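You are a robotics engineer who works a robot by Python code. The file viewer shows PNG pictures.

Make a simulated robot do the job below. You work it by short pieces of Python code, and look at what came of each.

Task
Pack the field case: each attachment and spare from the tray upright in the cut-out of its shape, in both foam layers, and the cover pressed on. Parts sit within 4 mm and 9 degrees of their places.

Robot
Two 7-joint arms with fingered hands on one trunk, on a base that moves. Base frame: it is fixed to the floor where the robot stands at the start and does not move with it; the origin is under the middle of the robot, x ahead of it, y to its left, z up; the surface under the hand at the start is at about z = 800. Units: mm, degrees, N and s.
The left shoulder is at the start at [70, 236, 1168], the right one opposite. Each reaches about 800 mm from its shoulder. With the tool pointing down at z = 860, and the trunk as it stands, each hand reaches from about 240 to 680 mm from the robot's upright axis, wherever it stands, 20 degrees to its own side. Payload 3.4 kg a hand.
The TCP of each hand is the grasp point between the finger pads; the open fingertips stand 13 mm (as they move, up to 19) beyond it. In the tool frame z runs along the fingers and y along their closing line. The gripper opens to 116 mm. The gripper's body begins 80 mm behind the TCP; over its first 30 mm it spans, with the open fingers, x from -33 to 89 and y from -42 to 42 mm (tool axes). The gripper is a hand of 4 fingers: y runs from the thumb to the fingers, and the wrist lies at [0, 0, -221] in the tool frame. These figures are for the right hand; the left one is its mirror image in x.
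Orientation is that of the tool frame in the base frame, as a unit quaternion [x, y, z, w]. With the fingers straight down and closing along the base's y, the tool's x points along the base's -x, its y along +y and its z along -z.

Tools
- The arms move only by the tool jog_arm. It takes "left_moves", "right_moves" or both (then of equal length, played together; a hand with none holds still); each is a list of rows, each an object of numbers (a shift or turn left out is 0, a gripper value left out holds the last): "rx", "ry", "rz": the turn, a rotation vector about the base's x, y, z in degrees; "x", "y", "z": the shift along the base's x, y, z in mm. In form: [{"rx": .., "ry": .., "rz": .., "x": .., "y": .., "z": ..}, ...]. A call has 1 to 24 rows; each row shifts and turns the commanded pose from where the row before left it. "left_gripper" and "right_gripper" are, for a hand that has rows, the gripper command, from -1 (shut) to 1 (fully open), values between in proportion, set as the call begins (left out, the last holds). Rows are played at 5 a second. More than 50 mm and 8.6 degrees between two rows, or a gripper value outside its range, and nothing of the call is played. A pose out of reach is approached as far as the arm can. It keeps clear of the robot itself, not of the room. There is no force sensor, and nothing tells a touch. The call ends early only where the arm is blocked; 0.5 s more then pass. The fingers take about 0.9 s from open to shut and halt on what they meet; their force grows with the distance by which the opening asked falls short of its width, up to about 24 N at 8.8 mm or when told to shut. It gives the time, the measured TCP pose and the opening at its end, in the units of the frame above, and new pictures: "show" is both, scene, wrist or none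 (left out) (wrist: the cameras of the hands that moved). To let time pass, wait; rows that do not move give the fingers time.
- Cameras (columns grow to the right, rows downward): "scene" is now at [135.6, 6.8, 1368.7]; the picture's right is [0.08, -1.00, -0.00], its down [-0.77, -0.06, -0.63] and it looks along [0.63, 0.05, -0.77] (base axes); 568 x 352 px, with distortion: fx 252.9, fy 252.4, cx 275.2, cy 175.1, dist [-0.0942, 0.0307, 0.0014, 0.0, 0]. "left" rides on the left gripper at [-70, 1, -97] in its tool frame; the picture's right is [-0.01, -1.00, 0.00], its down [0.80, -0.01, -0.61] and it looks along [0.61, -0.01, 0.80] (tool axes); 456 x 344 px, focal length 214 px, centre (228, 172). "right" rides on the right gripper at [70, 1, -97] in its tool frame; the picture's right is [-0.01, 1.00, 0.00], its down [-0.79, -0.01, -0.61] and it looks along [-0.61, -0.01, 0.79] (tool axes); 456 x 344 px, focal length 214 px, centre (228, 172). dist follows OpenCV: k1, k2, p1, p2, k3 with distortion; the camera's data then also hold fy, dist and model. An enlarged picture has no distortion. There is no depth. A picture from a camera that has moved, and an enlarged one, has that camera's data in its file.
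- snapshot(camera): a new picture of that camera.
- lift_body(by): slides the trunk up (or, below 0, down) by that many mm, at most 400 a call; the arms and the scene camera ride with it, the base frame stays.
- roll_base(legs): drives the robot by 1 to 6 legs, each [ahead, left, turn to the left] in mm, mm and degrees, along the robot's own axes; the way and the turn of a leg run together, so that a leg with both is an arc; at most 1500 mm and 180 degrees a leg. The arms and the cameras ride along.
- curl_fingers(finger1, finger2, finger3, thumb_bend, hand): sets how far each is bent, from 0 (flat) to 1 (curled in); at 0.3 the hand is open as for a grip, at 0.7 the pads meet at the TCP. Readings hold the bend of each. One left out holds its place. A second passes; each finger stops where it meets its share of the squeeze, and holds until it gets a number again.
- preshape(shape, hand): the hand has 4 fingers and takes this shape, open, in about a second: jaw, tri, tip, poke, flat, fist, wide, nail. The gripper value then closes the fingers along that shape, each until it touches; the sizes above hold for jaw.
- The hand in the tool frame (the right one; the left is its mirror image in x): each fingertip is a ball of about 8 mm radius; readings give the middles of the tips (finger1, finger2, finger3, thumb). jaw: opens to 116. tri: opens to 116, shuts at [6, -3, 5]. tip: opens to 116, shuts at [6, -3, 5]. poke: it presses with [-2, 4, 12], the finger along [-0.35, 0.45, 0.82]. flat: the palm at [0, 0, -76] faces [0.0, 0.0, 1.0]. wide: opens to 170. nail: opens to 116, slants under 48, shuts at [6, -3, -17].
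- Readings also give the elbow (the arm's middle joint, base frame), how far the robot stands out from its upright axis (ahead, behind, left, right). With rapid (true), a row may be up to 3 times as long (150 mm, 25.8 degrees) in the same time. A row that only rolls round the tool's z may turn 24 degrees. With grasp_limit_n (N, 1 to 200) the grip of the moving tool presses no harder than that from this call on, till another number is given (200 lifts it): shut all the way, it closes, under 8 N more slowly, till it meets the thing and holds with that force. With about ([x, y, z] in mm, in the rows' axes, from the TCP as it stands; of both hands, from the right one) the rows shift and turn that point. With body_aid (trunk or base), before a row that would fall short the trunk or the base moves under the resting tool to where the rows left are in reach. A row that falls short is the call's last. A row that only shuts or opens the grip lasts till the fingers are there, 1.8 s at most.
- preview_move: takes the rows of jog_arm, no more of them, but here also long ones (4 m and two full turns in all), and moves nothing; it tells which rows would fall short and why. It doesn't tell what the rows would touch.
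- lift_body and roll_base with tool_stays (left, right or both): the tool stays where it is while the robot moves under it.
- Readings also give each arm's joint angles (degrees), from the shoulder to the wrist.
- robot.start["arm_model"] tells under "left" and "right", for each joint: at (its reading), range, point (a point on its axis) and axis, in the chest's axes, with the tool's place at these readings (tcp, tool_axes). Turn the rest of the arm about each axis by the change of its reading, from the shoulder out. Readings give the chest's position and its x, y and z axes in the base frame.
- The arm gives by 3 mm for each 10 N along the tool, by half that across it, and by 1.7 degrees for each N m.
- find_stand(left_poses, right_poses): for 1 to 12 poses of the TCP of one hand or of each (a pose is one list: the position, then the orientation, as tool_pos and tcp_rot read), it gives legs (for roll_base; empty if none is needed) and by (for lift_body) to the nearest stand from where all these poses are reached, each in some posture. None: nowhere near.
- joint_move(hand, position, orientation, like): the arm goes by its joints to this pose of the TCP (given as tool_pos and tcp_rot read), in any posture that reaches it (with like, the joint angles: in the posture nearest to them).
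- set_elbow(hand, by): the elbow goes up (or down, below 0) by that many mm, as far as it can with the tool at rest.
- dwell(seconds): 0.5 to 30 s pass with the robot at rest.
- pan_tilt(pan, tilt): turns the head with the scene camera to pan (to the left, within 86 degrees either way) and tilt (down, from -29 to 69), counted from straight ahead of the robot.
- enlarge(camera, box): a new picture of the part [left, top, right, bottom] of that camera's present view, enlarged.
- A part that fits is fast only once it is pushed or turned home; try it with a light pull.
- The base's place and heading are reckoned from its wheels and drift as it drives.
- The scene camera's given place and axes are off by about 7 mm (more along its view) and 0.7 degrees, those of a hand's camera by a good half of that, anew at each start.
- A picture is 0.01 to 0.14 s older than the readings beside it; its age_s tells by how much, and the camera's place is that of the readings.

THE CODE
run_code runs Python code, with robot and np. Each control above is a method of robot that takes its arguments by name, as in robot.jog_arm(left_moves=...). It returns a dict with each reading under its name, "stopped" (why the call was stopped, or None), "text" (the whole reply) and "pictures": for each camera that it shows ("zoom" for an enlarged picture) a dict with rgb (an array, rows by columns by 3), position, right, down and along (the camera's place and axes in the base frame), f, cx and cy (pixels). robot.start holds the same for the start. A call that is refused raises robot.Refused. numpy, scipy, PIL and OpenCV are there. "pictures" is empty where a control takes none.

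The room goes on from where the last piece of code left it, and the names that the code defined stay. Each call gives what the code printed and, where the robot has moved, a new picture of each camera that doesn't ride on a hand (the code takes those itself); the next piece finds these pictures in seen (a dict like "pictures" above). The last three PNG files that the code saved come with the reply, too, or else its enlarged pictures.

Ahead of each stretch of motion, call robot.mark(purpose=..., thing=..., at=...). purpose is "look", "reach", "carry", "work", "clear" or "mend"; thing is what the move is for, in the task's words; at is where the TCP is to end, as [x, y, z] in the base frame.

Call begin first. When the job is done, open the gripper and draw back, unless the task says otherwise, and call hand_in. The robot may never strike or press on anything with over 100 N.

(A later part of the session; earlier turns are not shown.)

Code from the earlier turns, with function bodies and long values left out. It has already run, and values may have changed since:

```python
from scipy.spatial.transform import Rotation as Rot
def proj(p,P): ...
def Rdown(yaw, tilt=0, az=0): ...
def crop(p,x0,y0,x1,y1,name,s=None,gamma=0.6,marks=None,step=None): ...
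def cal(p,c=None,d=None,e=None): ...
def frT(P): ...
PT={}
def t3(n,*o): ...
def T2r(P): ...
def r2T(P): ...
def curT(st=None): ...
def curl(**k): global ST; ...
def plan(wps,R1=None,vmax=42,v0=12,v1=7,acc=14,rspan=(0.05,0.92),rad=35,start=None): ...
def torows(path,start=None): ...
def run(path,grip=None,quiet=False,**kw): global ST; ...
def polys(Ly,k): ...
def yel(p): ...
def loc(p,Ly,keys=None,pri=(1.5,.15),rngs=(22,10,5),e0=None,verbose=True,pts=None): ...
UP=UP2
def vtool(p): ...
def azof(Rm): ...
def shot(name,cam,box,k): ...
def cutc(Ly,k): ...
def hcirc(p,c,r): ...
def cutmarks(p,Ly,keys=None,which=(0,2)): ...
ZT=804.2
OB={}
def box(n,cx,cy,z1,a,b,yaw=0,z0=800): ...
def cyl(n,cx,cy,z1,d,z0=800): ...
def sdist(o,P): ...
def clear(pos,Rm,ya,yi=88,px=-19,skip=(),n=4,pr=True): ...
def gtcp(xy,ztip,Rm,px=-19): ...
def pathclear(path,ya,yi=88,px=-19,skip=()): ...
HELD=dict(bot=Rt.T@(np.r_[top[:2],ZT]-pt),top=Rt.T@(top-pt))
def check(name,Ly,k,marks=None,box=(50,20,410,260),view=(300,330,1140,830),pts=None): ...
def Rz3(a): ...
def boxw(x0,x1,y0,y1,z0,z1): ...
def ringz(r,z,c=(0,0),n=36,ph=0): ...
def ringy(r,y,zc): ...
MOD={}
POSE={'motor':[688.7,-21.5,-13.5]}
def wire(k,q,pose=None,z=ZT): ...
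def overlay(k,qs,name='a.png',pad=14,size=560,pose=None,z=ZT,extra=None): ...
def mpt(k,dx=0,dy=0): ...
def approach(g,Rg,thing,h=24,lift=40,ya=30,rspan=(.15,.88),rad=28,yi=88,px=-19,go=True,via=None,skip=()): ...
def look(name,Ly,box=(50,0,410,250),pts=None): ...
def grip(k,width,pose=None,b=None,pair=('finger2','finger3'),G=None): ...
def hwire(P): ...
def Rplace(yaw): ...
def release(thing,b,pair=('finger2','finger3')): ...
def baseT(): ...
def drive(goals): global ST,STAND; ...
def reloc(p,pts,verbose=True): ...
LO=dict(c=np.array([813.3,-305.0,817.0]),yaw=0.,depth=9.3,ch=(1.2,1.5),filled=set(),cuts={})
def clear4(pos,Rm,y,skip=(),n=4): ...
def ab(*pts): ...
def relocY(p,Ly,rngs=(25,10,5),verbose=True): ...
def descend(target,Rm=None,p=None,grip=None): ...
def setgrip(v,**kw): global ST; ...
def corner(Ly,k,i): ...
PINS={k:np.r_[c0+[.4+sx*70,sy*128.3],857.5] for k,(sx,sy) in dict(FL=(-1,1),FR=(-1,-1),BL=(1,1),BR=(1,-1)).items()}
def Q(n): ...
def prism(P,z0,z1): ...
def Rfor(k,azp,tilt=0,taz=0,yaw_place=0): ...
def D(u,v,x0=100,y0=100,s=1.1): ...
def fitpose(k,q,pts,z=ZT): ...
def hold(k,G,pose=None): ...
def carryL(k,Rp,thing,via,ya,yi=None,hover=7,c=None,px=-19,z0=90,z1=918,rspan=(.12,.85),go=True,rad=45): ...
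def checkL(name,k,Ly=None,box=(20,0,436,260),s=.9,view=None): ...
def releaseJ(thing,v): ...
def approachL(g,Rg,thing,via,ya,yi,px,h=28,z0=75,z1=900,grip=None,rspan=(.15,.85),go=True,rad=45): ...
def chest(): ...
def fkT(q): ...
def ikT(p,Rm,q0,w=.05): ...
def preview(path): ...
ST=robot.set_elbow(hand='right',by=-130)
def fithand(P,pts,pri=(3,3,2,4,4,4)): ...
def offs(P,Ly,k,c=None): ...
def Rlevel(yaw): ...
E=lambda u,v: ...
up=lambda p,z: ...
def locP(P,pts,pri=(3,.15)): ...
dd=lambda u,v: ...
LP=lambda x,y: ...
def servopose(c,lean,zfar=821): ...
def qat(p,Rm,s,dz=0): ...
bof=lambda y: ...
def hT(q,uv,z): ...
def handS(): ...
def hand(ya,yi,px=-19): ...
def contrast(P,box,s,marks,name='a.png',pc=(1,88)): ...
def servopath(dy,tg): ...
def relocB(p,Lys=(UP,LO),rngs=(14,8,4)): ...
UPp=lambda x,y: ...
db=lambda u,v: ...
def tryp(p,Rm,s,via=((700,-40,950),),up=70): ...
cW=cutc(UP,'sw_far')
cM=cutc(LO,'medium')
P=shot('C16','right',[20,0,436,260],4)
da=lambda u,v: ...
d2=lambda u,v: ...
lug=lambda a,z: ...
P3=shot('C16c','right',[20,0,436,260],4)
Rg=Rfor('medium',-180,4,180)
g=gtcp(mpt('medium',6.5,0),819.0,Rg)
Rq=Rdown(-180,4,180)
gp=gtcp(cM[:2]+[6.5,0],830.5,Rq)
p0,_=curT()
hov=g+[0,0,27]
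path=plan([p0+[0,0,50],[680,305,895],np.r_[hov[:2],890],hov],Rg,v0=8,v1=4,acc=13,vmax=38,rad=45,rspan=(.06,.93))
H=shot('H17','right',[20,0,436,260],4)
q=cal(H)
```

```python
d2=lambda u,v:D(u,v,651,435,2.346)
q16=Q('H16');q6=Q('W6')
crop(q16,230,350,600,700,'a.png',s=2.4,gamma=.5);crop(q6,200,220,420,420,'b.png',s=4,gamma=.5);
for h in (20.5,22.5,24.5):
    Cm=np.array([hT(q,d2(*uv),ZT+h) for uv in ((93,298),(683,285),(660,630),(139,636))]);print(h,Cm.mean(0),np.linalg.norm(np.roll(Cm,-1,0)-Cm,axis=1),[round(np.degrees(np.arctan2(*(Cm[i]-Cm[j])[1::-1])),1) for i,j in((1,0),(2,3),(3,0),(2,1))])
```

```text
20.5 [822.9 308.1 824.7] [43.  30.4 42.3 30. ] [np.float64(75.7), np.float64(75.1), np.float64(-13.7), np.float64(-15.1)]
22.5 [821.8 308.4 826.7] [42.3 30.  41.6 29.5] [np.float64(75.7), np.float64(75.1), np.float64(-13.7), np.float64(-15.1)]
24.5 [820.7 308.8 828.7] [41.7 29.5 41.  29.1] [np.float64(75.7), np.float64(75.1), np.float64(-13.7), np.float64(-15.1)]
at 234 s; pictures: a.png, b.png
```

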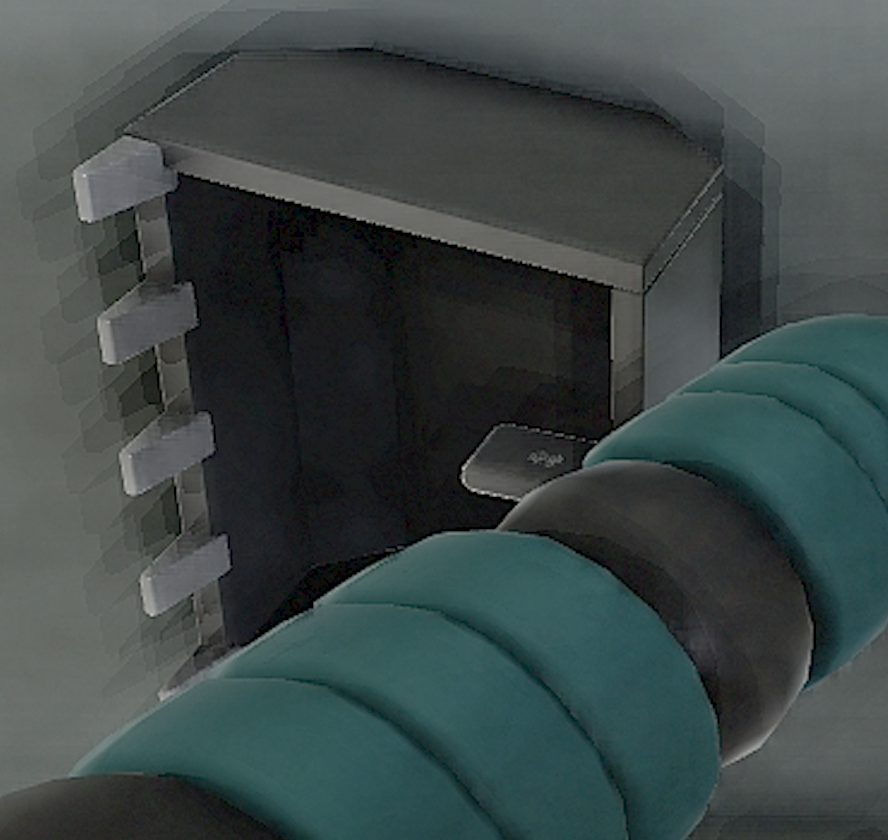

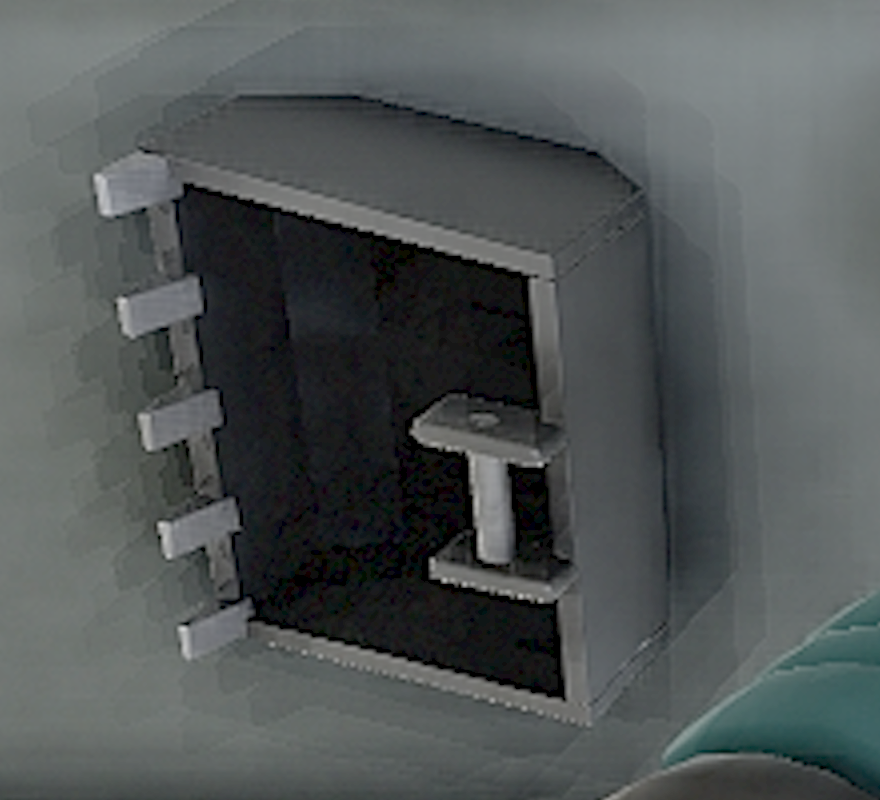

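```python
a16=lambda u,v:D(u,v,230,350,2.4);a6=lambda u,v:D(u,v,200,220,4)
t3('near -y top',(q,*d2(93,298)),(q16,*a16(644,265)),(q6,*a6(553,256)))
t3('near +y top',(q,*d2(683,285)),(q6,*a6(591,724)))
t3('far -y top',(q,*d2(139,636)),(q16,*a16(127,132)),(q6,*a6(140,146)))
t3('near -y low',(q,*d2(124,201)),(q16,*a16(722,165)),(q6,*a6(641,188)))
t3('tooth mid',(q,*d2(397,676)),(q16,*a16(128,472)),(q6,*a6(146,432)))
```

```text
near -y top [801.7 292.  827.9] [0.  0.4 0.3]
near +y top [812.1 332.6 827.5] [0.1 0.1]
far -y top [832.  284.1 825.4] [0.3 0.5 0.2]
near -y low [801.8 292.  810.2] [0.1 0.4 0.3]
tooth mid [837.2 304.3 831.2] [0.2 0.3 0.2]
at 234 s; pictures: none, as the robot has not moved
```

```python
MOD['medium']=boxw(-15.6,15.6,-20.9,20.9,5.5,22.5);POSE['medium']=[822.2,308.3,-14.5]
Rg=Rfor('medium',-180,4,180);g=gtcp(mpt('medium',7,0),819.0,Rg);print(g)
descend(g,Rg,H)
G=shot('G17','right',[20,0,436,260],4);G['e']=np.zeros(6);qg=cal(G)
crop(G,500,400,1200,900,'a.png',s=1.6,marks=wire('medium',qg));
pt,Rt=vtool(G);print(pt,'tips',(pt+np.array(ST['right_fingertips'])@Rt.T)[[1,2]],'want',mpt('medium',7,0))
```

```text
[811.1 311.2 827. ]
shift [ -2.1  -2.1 -25.8] turn [0.  0.  0.6]
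t 236.8 tcp [809.9 310.6 827.7] az 165.5 zaxis [-3.8  1.1] gap 55.8 bend [0.51, 0.51, 0.51, 0.51] stopped None
 tips tool [[19.2, 36.0, 4.4], [-18.6, 36.0, 4.1], [-18.7, -34.3, 4.9], [19.1, -36.4, 4.4]] q [-50.6, 103.8, -2.0, 43.6, -37.5, 66.4, 140.8]
 err [-0.9 -0.7  1.1] [ 0.1 -0.   0. ]
[810.1 310.6 826.9] tips [[836.8 340.8 821.4]
 [819.2 272.8 820.7]] want [829.  306.5]
at 237 s; pictures: scene, a.png
```

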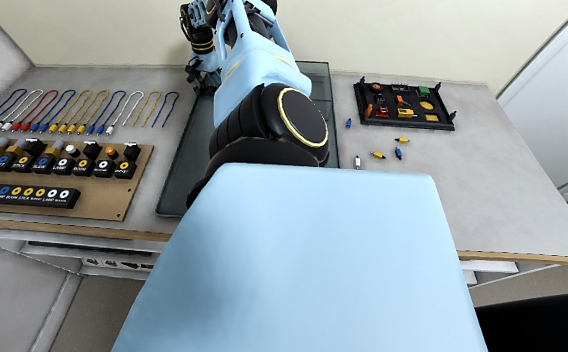

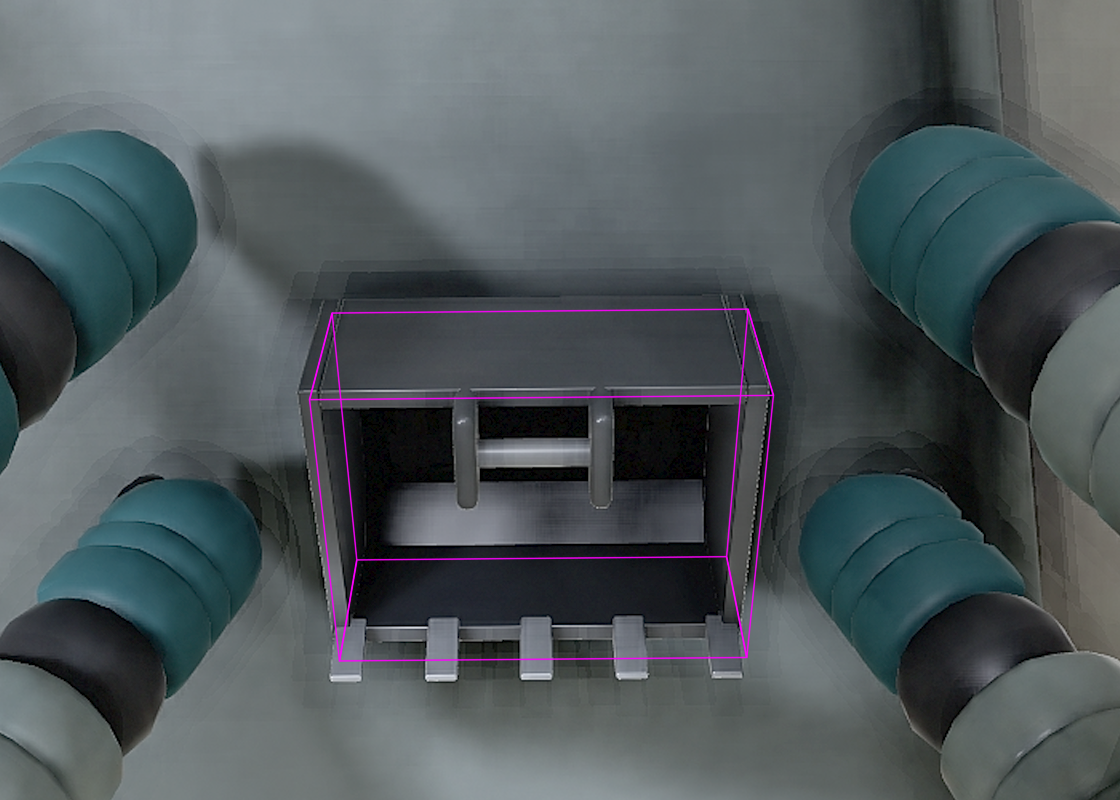

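```python
b=bof(28.9)+.12
curl(finger2=b,finger3=b,finger1=bof(22),thumb_bend=bof(22))
t=np.array(ST['right_fingertips']);print('gap',t[1,1]-t[2,1]-16);TIPS=t
hold('medium',G)
G2=shot('G17b','right',[20,0,436,260],4)
crop(G2,500,400,1200,900,'a.png',s=1.6,marks=hwire(G2));print('elbow',r2T(ST['right_elbow']))
```

```text
t 237.9 tcp [809.5 310.6 827.2] az 165.5 zaxis [-3.8  0.9] gap 29.8 bend [0.6, 0.56, 0.57, 0.61] stopped None
 tips tool [[19.0, 23.3, 4.9], [-19.6, 28.6, 7.2], [-19.1, -26.0, 7.3], [19.3, -22.6, 4.1]] q [-50.5, 103.8, -2.0, 43.6, -37.6, 66.5, 140.8]
gap 38.6
held [-13.9   0.8  21.7]
elbow [ 589.4  147.8 1166.3]
at 238 s; pictures: scene, a.png
```

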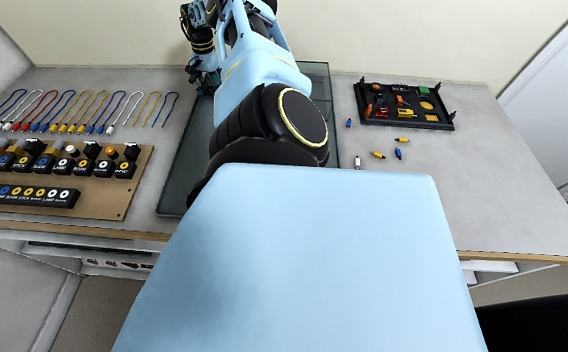

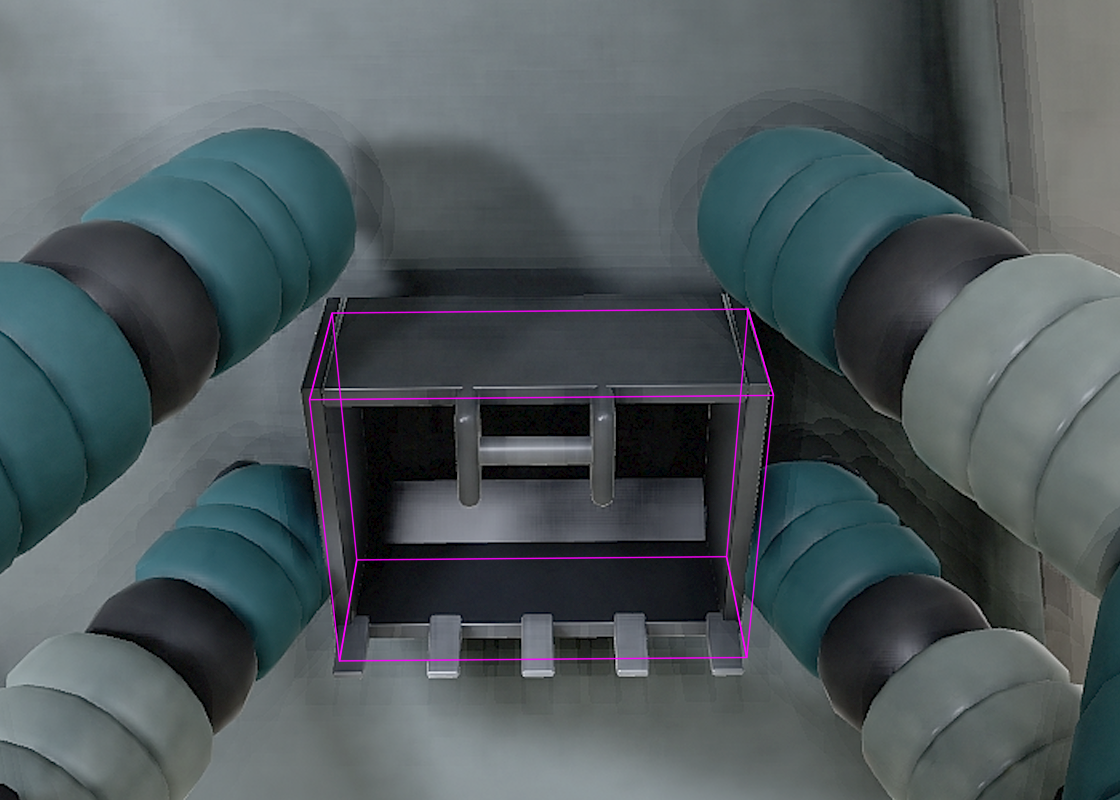

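```python
HELD['bot']=np.array([-12.6,.5,21.9]);del OB['medium']
Rp=Rplace(0);tgt=cM+[0,0,6]-Rp@HELD['bot'];print(tgt,azof(Rp),Rp[:,2])
S0=fkT(ST['right_joint angles'])[2][1][1];dy=S0+172;print(S0,dy)
p0,_=curT();mid=np.array([765,tgt[1]+dy+60,945])
path=plan([p0+[0,3,120],[800,200,955],mid],Rp,v0=7,v1=9,acc=13,vmax=47,rad=60,rspan=(.2,.9));pathclear(path,None)
pts=np.array([p+Rm@HELD['bot'] for p,Rm in path]);print('part clearance',[round(min(sdist(o,pts[i:i+1])[0] for n,o in OB.items())) for i in range(len(pts))])
preview(path+[(tgt+[0,dy,60],Rp),(tgt+[0,dy,0],Rp),(tgt+[0,dy,-13],Rp)])
print(robot.preview_move(right_moves=torows(path+[(tgt+[0,dy,60],Rp),(tgt+[0,dy,0],Rp)]))['text'][:900])
```

```text
[ 742.6 -385.1  849.7] 179.9962165206598 [-0.1 -0.  -1. ]
78.71638373264211 250.7163837326421
path clearance [11.7, 22.0, 31.9, 44.3, 49.5, 56.0, 57.5, 36.6, 34.8, 33.4, 35.3, 50.9, 50.0, 49.5] (31.9, 'cover', 'f3')
part clearance [7, 27, 59, 76, 57, 49, 50, 30, 28, 35, 44, 42, 42, 44]
17 rows; every row is in reach
every row is in reach
right fingertips at the last pose, as now bent (base frame): [[700.0, -195.0, 847.0], [738.0, -194.0, 842.0], [732.0, -248.0, 842.0], [695.0, -239.0, 846.0]]
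at 238 s; pictures: scene
```

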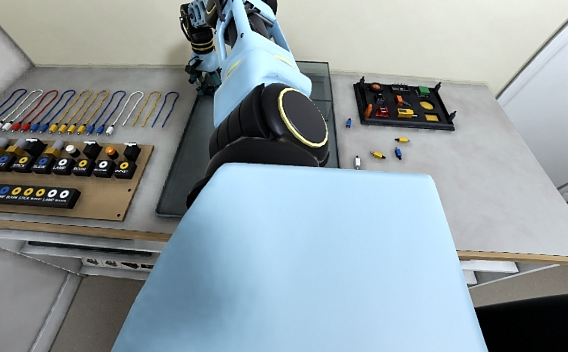

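```python
mid=np.array([772,20,950.])
path=plan([p0+[0,3,125],[800,200,958],mid],Rp,v0=7,v1=9,acc=13,vmax=47,rad=60,rspan=(.2,.95));pathclear(path,None);preview(path)
robot.mark(purpose='carry',thing='medium bucket',at=T2r(tgt-[0,0,13]).tolist());run(path)
print('elbow',r2T(ST['right_elbow']))
W7=shot('W7','right',[0,0,456,344],3);W7['e']=np.zeros(6)
crop(W7,0,0,1368,1032,'a.png',s=1,marks=hwire(W7));
```

```text
path clearance [11.7, 22.0, 31.9, 45.8, 53.1, 59.4, 60.6, 40.0, 37.2, 36.2, 36.1, 36.2] (31.9, 'cover', 'f3')
12 rows; every row is in reach
t 240.7 tcp [771.1  19.6 952.2] az 179.8 zaxis [-4.2 -0. ] gap 29.6 bend [0.6, 0.56, 0.57, 0.61] stopped None
 tips tool [[19.0, 23.3, 4.9], [-19.6, 28.6, 7.2], [-19.1, -26.0, 7.3], [19.3, -22.6, 4.1]] q [35.9, 141.1, -95.6, 83.6, -36.4, 64.7, 104.9]
 err [-0.9 -0.4  2.2] [-0.   0.2 -0.2]
elbow [ 516.4  -36.7 1303.3]
at 241 s; pictures: scene, a.png
```

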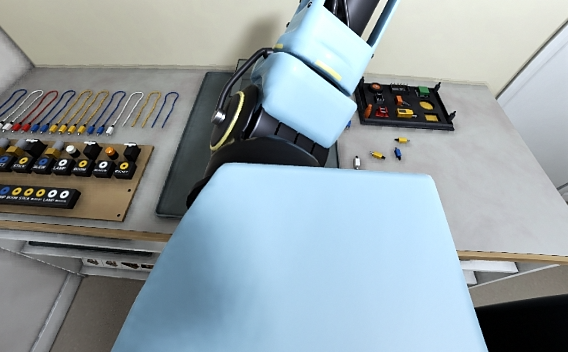

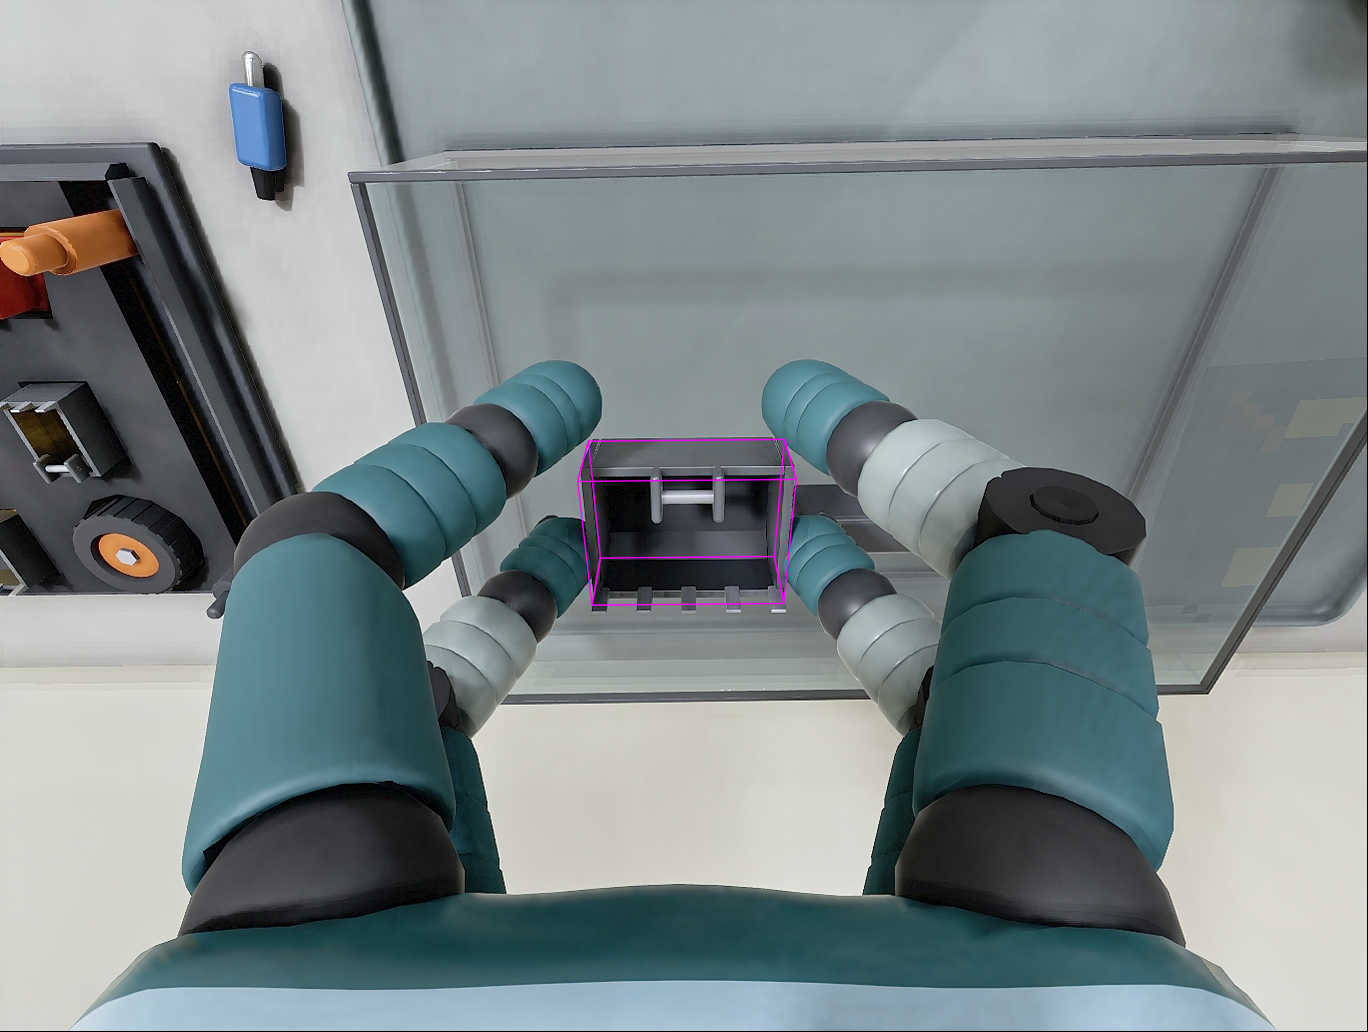

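```python
G3=shot('G17c','right',[170,120,290,220],6)
crop(G3,0,0,720,600,'a.png',s=1.6,marks=hwire(G3));
def medpath(dy,tg,Rp): 
    t=tg+[0,dy,0];return plan([np.r_[t[:2]+[8,10],915],t],Rp,v0=10,v1=4,acc=13,vmax=47,rad=50,rspan=(.03,.8))
for s in (-160,-175,-190):
    for lean in (0,8):
        Rq=Rot.from_rotvec(np.radians([0,lean,0])).as_matrix()@Rp
        try: print(s,lean,end=' ');preview(medpath(S0-s,tgt,Rq)+[(tgt+[0,S0-s,-13],Rq)])
        except AssertionError: pass
```

```text
-160 0 10 rows; every row is in reach
-160 8 10 rows; every row is in reach
-175 0 9 rows; every row is in reach
-175 8 9 rows; every row is in reach
-190 0 9 rows; every row is in reach
-190 8 9 rows; every row is in reach
at 241 s; pictures: scene, a.png
```

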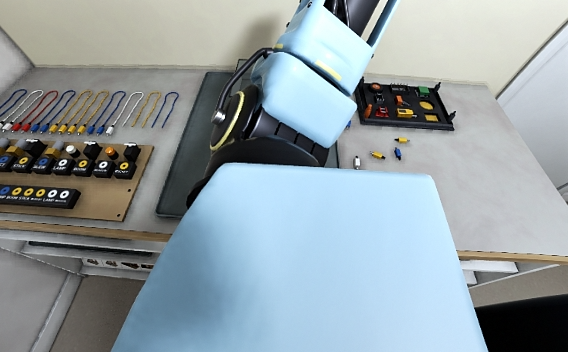

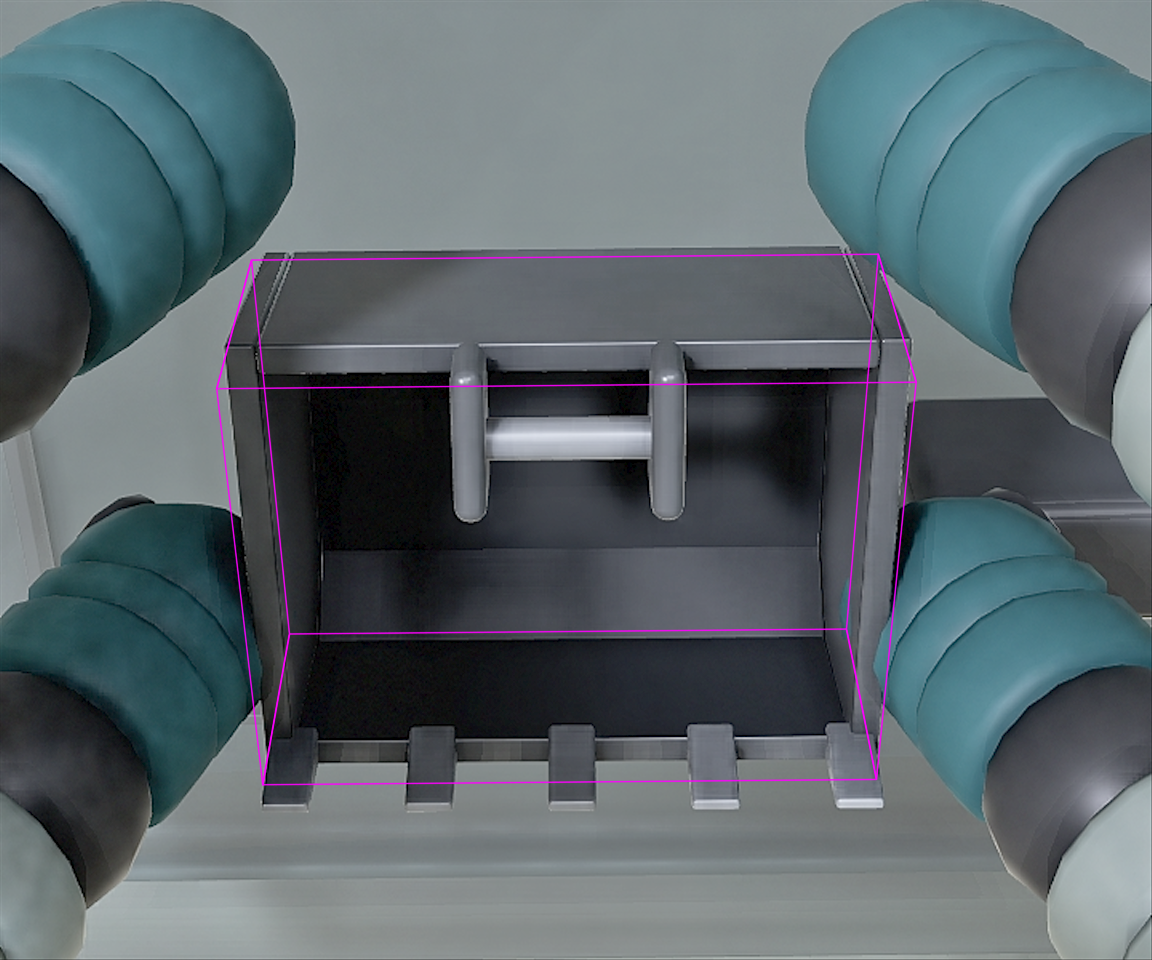

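```python
bp,h=baseT();drive([(bp[0],bp[1]-243,h)])
print(curT()[0],fkT(ST['right_joint angles'])[2][1])
W8=shot('W8','right',[0,0,456,260],3);W8['e']=np.zeros(6)
crop(W8,0,0,1368,780,'b.png',s=1,marks=cutmarks(W8,LO,which=(0,)));
G4=shot('G17d','right',[170,120,290,220],6)
crop(G4,0,0,720,600,'a.png',s=1.6);
```

```text
legs [[-243.    -0.7    0. ]]
None [50.7, -238.6, 82.5] (array([  84. , -233.7]), np.float64(89.44156721110775)) 242.9
[ 768.9 -232.   952.7] [ 322.1 -170.6 1145.9]
at 243 s; pictures: scene, b.png, a.png
```

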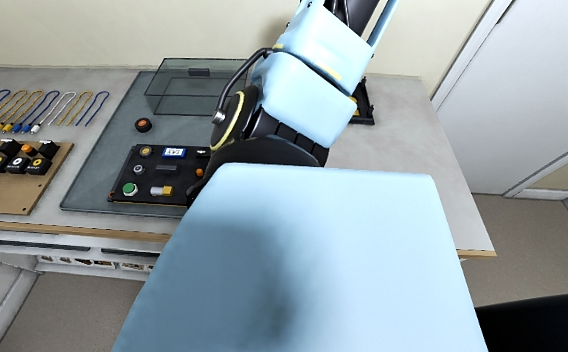

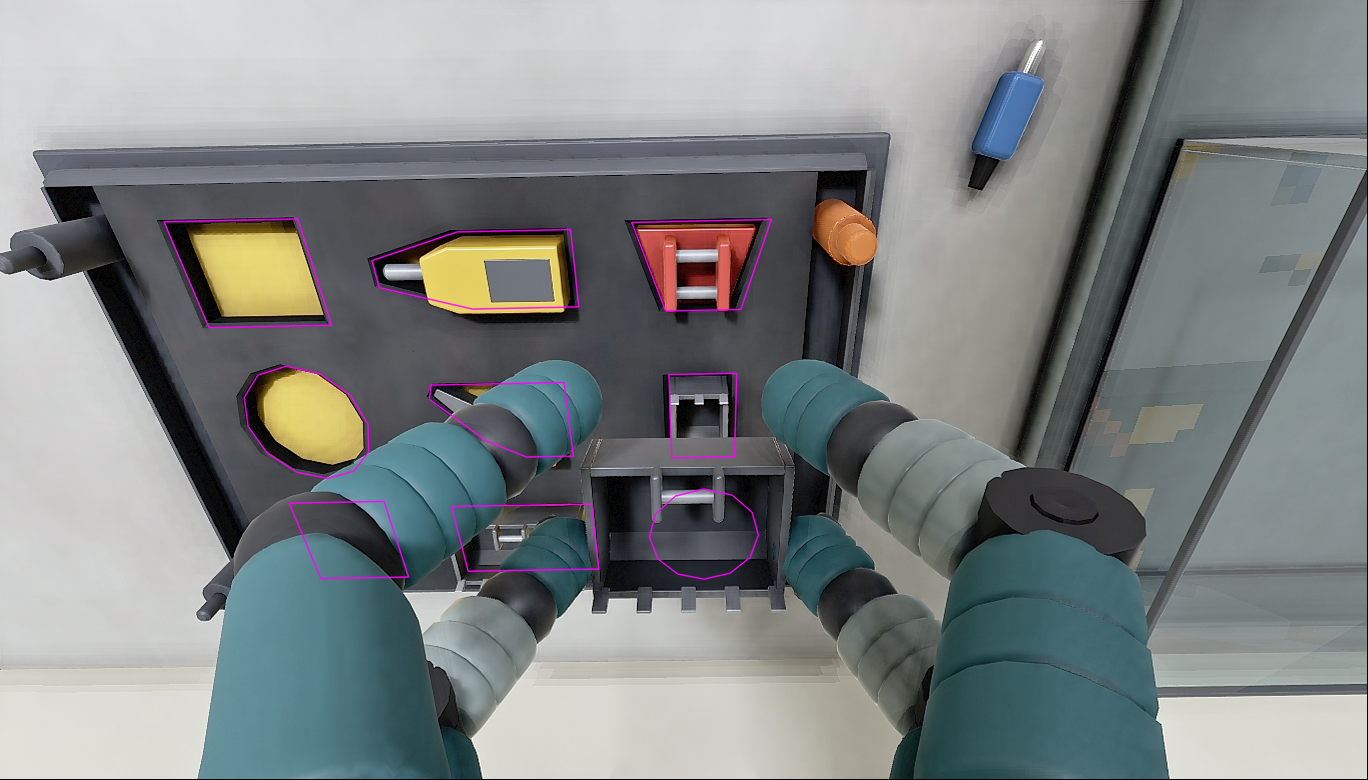

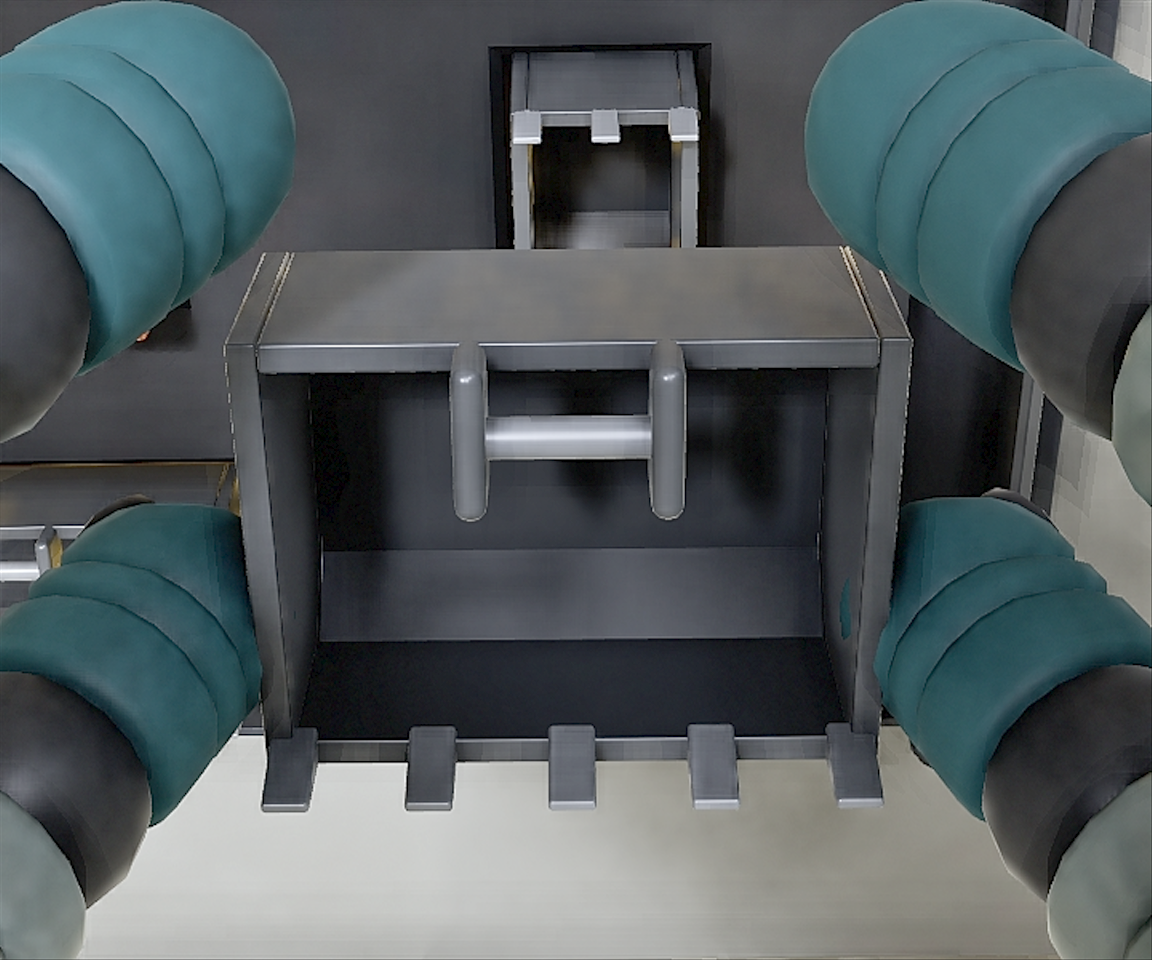

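```python
M7=[(-15.6,-20.9,23.6),(-15.6,20.9,23.6),(-15.6,-20.9,6),(-15.6,20.9,6),(15.7,0,27),(15.7,-18.7,27),(15.7,18.7,27)]
dg=lambda u,v:D(u,v,500,400,1.6)
fithand(G2,list(zip(M7,[dg(302,389),dg(771,384),dg(324,299),dg(744,294),dg(538,675),dg(348,673),dg(729,673)])),pri=(3,3,1,1,1,1));print(HELD['bot'])
fithand(G4,list(zip(M7,[(u/1.6,v/1.6) for u,v in ((226,346),(910,339),(266,254),(872,247),(573,806),(285,808),(859,804))])),pri=(3,3,2,4,15,4));print(HELD['bot'])
relocB(W8,(LO,),rngs=(12,7,4));print(curT()[0])
Rp=Rplace(0);print(azof(Rp),np.degrees(Rp[:2,2]));tgt=cM+[0,0,6]-Rp@HELD['bot'];print(tgt)
clear(tgt-[0,0,12],Rp,None,n=6);print((tgt-[0,0,12]+TIPS@Rp.T))
crop(W8,0,0,1368,780,'b.png',s=1,marks=cutmarks(W8,LO,which=(0,))+hwire(W8)+[proj(Q('W8'),frT(v[None])) for v in PINS.values()]);
```

```text
in hand [ 0.4 -0.1  0.2  0.   0.2  0. ] res [-1. -1.  0. -0.  1. -1.  0.  0.  0. -0.  1.  2. -2.  0.]
[-12.1   0.4  22.1]
in hand [-0.6  0.4  1.9 -0.5 -8.5 -0.3] res [-1. -1.  1. -0. -1.  0.  1.  1. -0.  0.  2.  0. -1.  0.]
[-14.9   0.9  23.7]
n 123 {'medium': 75, 'wheel_mid': 48} med 0.27 drift [ 4.67 -3.24  3.34] -> [ 3.34 -4.35  3.55] e [-0.01  0.12 -0.22  0.01 -0.02 -0.02] base (array([  83.61, -234.57]), np.float64(89.65124943244027))
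[ 768.5 -230.4  952.7]
179.67251276604458 [-12.3  -0.5]
[ 744.1 -385.2  853.4]
[(2.7, 'case', 'f2'), (5.9, 'pinFR', 'th'), (8.7, 'postFR', 'th'), (25.0, 'hammer', 'f2'), (53.1, 'ripper', 'f2'), (76.8, 'wide', 'f2')]
[[ 724.6 -361.9  840.4]
 [ 761.8 -356.8  829.9]
 [ 761.1 -411.4  830.4]
 [ 724.3 -407.8  841.7]]
at 243 s; pictures: b.png
```

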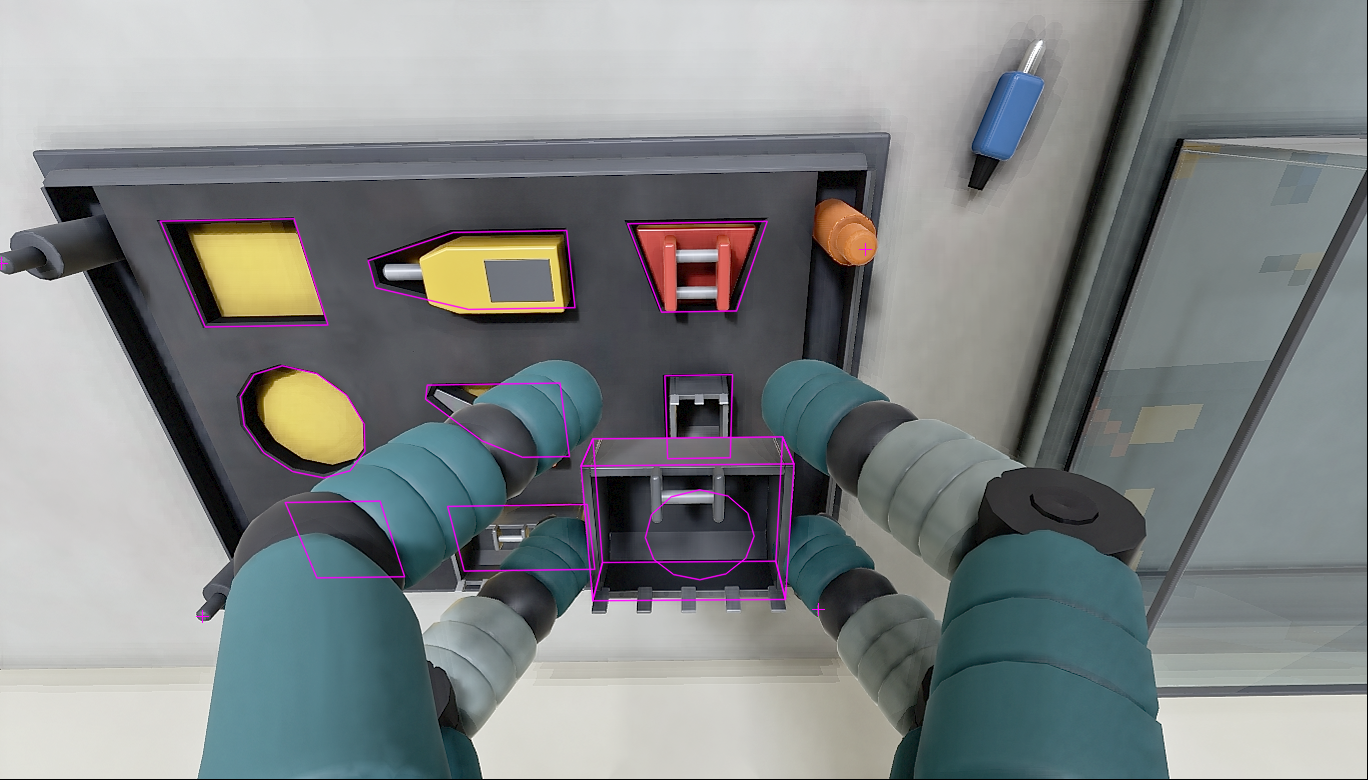

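```python
t2=tgt+[0,1,1]
path=plan([np.r_[t2[:2]+[3,6],912],t2],Rp,v0=10,v1=4,acc=13,vmax=47,rad=45,rspan=(.03,.7));pathclear(path,None);preview(path+[(tgt-[0,0,13],Rp)])
robot.mark(purpose='carry',thing='medium bucket',at=T2r(tgt-[0,0,12]).tolist());run(path)
P=shot('C17','right',[20,0,436,260],4);P['e']=np.zeros(6)
crop(P,280,100,1400,900,'a.png',s=1.25,marks=cutmarks(P,LO,which=(0,))+hwire(P));offs(P,LO,'medium')
```

```text
path clearance [85.3, 87.8, 87.7, 78.8, 60.8, 31.6, 18.8, 13.9] (12.8, 'pinFR', 'th')
9 rows; every row is in reach
t 245.5 tcp [ 746.4 -383.6  853.5] az 179.7 zaxis [-12.4  -0.5] gap 29.6 bend [0.6, 0.56, 0.57, 0.61] stopped None
 tips tool [[19.0, 23.3, 4.9], [-19.6, 28.6, 7.2], [-19.1, -26.0, 7.3], [19.3, -22.6, 4.1]] q [59.6, 134.3, -127.2, 62.4, -36.6, 68.6, 83.1]
 err [ 2.3  0.6 -0.9] [-0.   0.1  0. ]
bottom - cut [2.7 1.5 5.5] yaw 0.1 part tilt [0.2 0.1] tips above foam [23.  12.3 12.9 24.3]
at 246 s; pictures: scene, a.png
```

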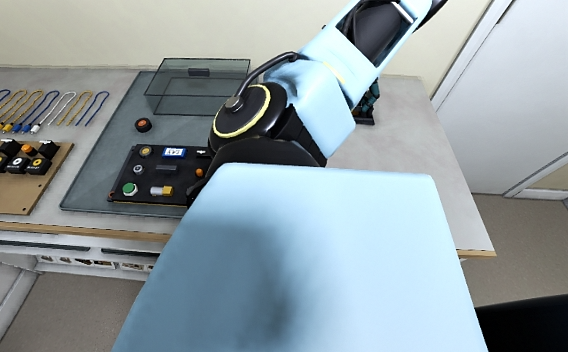

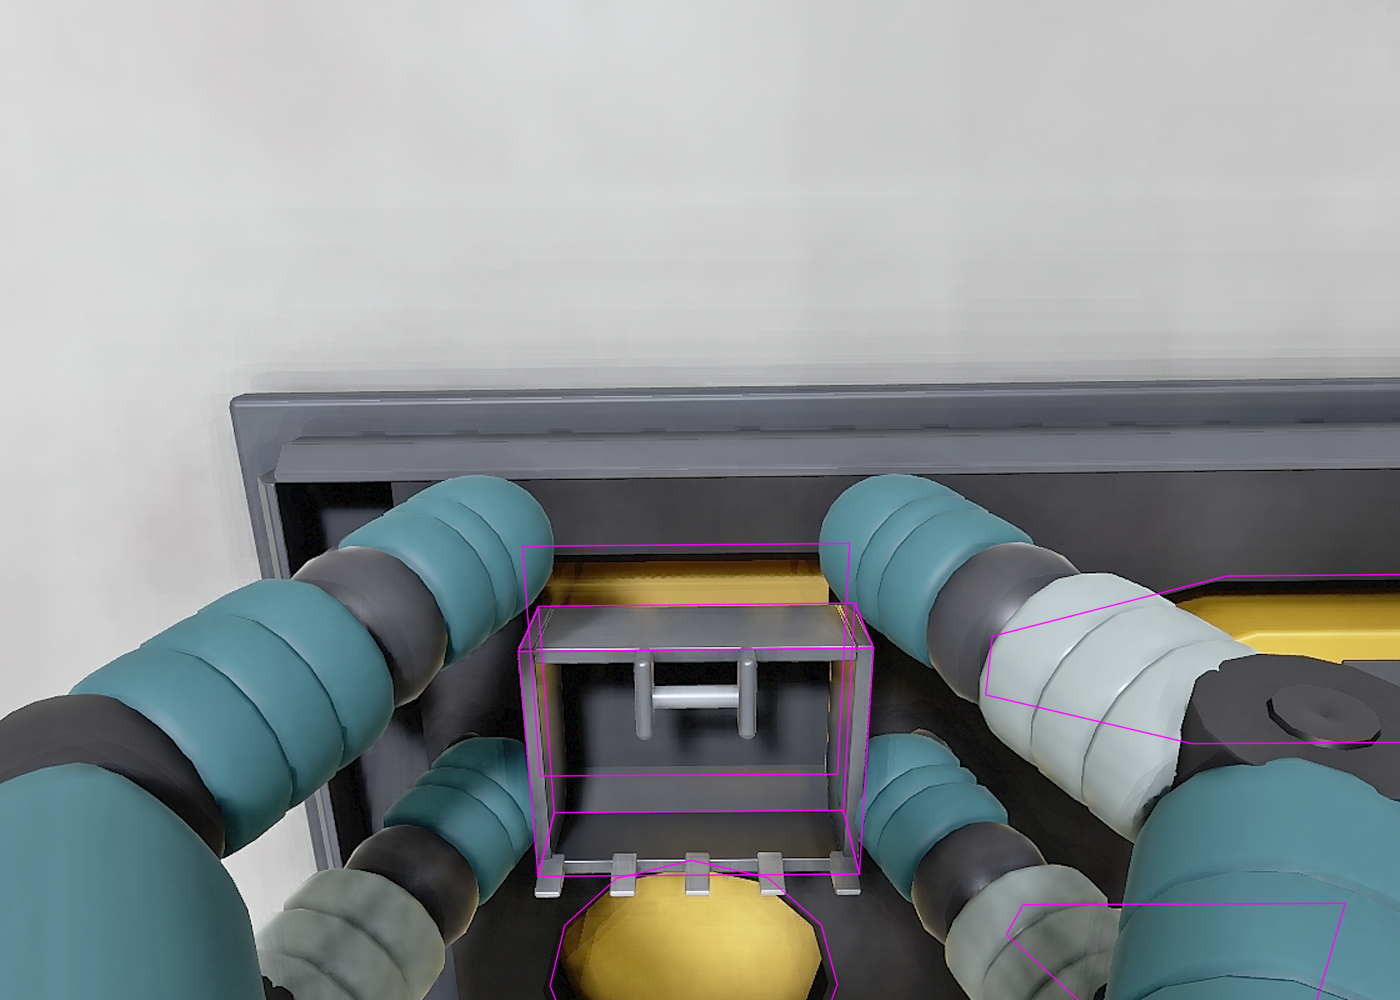

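```python
loc(P,LO,keys=['wheel_mid'],pri=(1.5,.1),rngs=(14,8,4));b=offs(P,LO,'medium')
crop(P,620,480,1060,1000,'a.png',s=1.9,gamma=.5,marks=cutmarks(P,LO,which=(0,2)));
print(LO['cuts']['wheel_mid'])
```

```text
loc n 32 med|r| 0.50 e [ 0.27 -0.7  -0.24 -0.    0.01  0.  ] {'wheel_mid': 32}
bottom - cut [2.  1.8 5.5] yaw 0.1 part tilt [0.1 0.1] tips above foam [22.9 12.3 12.8 24.3]
[[   0.6  -55.5]
 [  13.   -58.8]
 [  22.1  -67.7]
 [  25.4  -79.9]
 [  22.1  -92.1]
 [  13.  -101. ]
 [   0.6 -104.3]
 [ -11.7 -101. ]
 [ -20.8  -92.1]
 [ -24.1  -79.9]
 [ -20.8  -67.7]
 [ -11.7  -58.8]]
at 246 s; pictures: a.png
```

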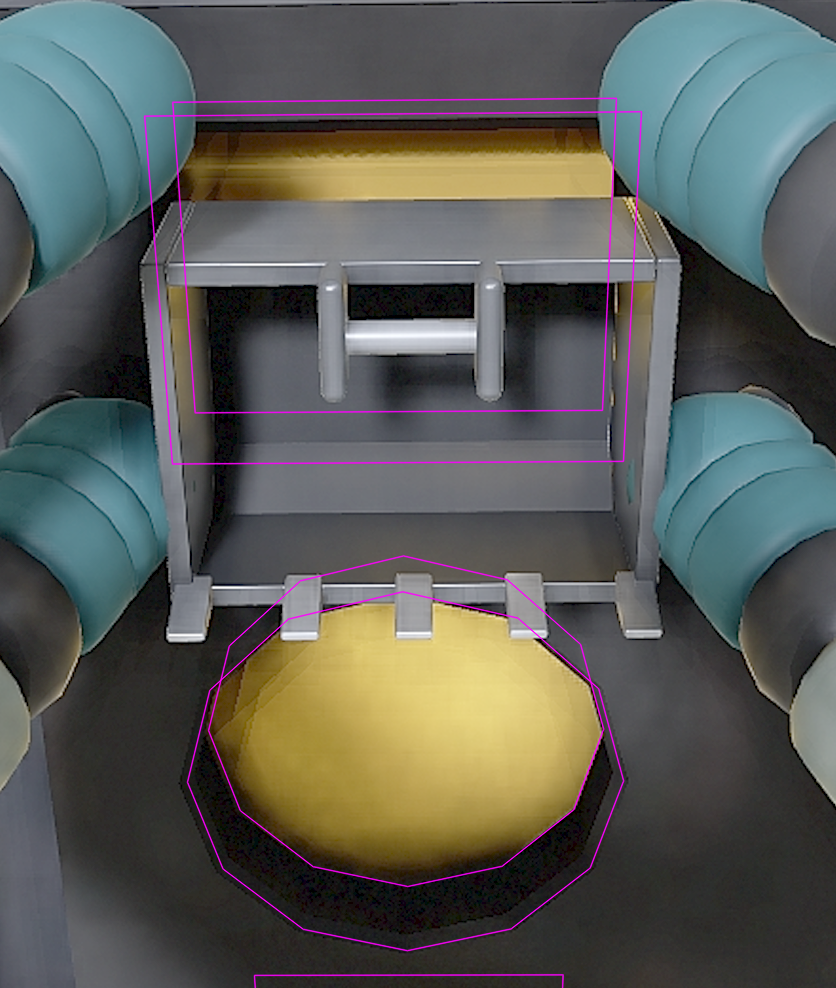

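```python
qa,qb,qc,qd=Q('C13'),Q('C14'),Q('C14b'),Q('W8')
t3('FL rim inner',(qa,*dd(1163,59)),(qb,*dd(1072,508)),(qd,867,170))
t3('FL lip outer',(qb,*dd(1117,420)),(qd,889,132))
t3('FL foam corner',(qa,*dd(1024,62)),(qb,*dd(958,511)),(qd,818,171))
t3('FL pin tip',(qa,*dd(1206,212)),(qb,*dd(1091,726)),(qd,858,244))
for n,uv,z in (('FR rim inner',(46,188),PT['FL rim inner'][2]),('FR lip',(34,151),PT['FL lip outer'][2])): PT[n]=hT(qd,uv,z);print(n,PT[n])
q=cal(P,e=P['e'])
for n,uv in (('FR rim inner',(276,484)),('FR lip',(230,396))): print(n,proj(q,frT(PT[n][None]))[0],dd(*uv))
```

```text
FL rim inner [ 724.8 -169.1  820.1] [0.3 0.6 0.6]
FL lip outer [ 714.3 -161.4  811.6] [0.5 0.5]
FL foam corner [ 724.9 -185.2  820.3] [0.3 0.6 0.7]
FL pin tip [ 740.8 -177.8  858.5] [0.9 0.2 1.1]
FR rim inner [ 725.2 -441.4  820.1]
FR lip [ 714.9 -446.7  811.6]
FR rim inner [494.8 481.9] (500.8, 487.2)
FR lip [471.9 413.3] (464.0, 416.8)
at 246 s; pictures: none, as the robot has not moved
```

```python
loc(P,LO,keys=['wheel_mid'],pri=(2,.1),rngs=(8,4),e0=P['e'],pts=[((724.8,-439.7,820.1),dd(276,484)),((714.3,-447.4,811.6),dd(230,396))]);b=offs(P,LO,'medium')
q=cal(P,e=P['e']);print(proj(q,frT(np.array([(724.8,-439.7,820.1),(714.3,-447.4,811.6)]))),dd(276,484),dd(230,396))
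print('near edge',hT(q,D(400,119.5,620,480,1.9),820.5),'from W8',hT(qd,(228,219),820.5),hT(qd,(160,221),820.5),hT(qd,(294,218),820.5),hT(qd,(205,327),820.5),hT(qd,(327,324),820.5))
```

```text
loc n 30 med|r| 0.40 e [ 0.43 -0.61  0.67 -0.01  0.01  0.03] {'wheel_mid': 30}
bottom - cut [2.5 2.  4.7] yaw 0.1 part tilt [0.1 0. ] tips above foam [22.1 11.5 12.1 23.5]
[[501.1 477.7]
 [464.2 407.6]] (500.8, 487.2) (464.0, 416.8)
near edge [ 736.6 -383.8  820.5] from W8 [ 735.5 -384.4  820.5] [ 735.7 -407.8  820.5] [ 735.5 -361.9  820.5] [ 772.  -407.9  820.5] [ 771.6 -362.2  820.5]
at 246 s; pictures: none, as the robot has not moved
```

```python
crop(P,690,760,980,1000,'a.png',s=4,gamma=.35);
d2=lambda u,v:D(u,v,620,480,1.9)
Fl=polys(LO,'wheel_mid')[2]
locP(P,[((724.8,-439.7,820.1),dd(276,484)),((714.3,-447.4,811.6),dd(230,396)),(Fl[0],d2(603,733)),(Fl[6],d2(208,731)),(Fl[11],d2(589,685))],pri=(3,.1));b=offs(P,LO,'medium')
```

```text
e [ 0.4 -2.   0.5 -0.  -0.   0.1] res [  1.   -0.9   0.9  -0.7   0.3   4.   -0.6   6.   -4.6 -15.3]
vision tcp [ 745.3 -383.3  851.6] az 179.7
bottom - cut [1.1 1.9 4.3] yaw 0.1 part tilt [0.1 0.1] tips above foam [21.7 11.1 11.7 23.1]
at 246 s; pictures: a.png
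```

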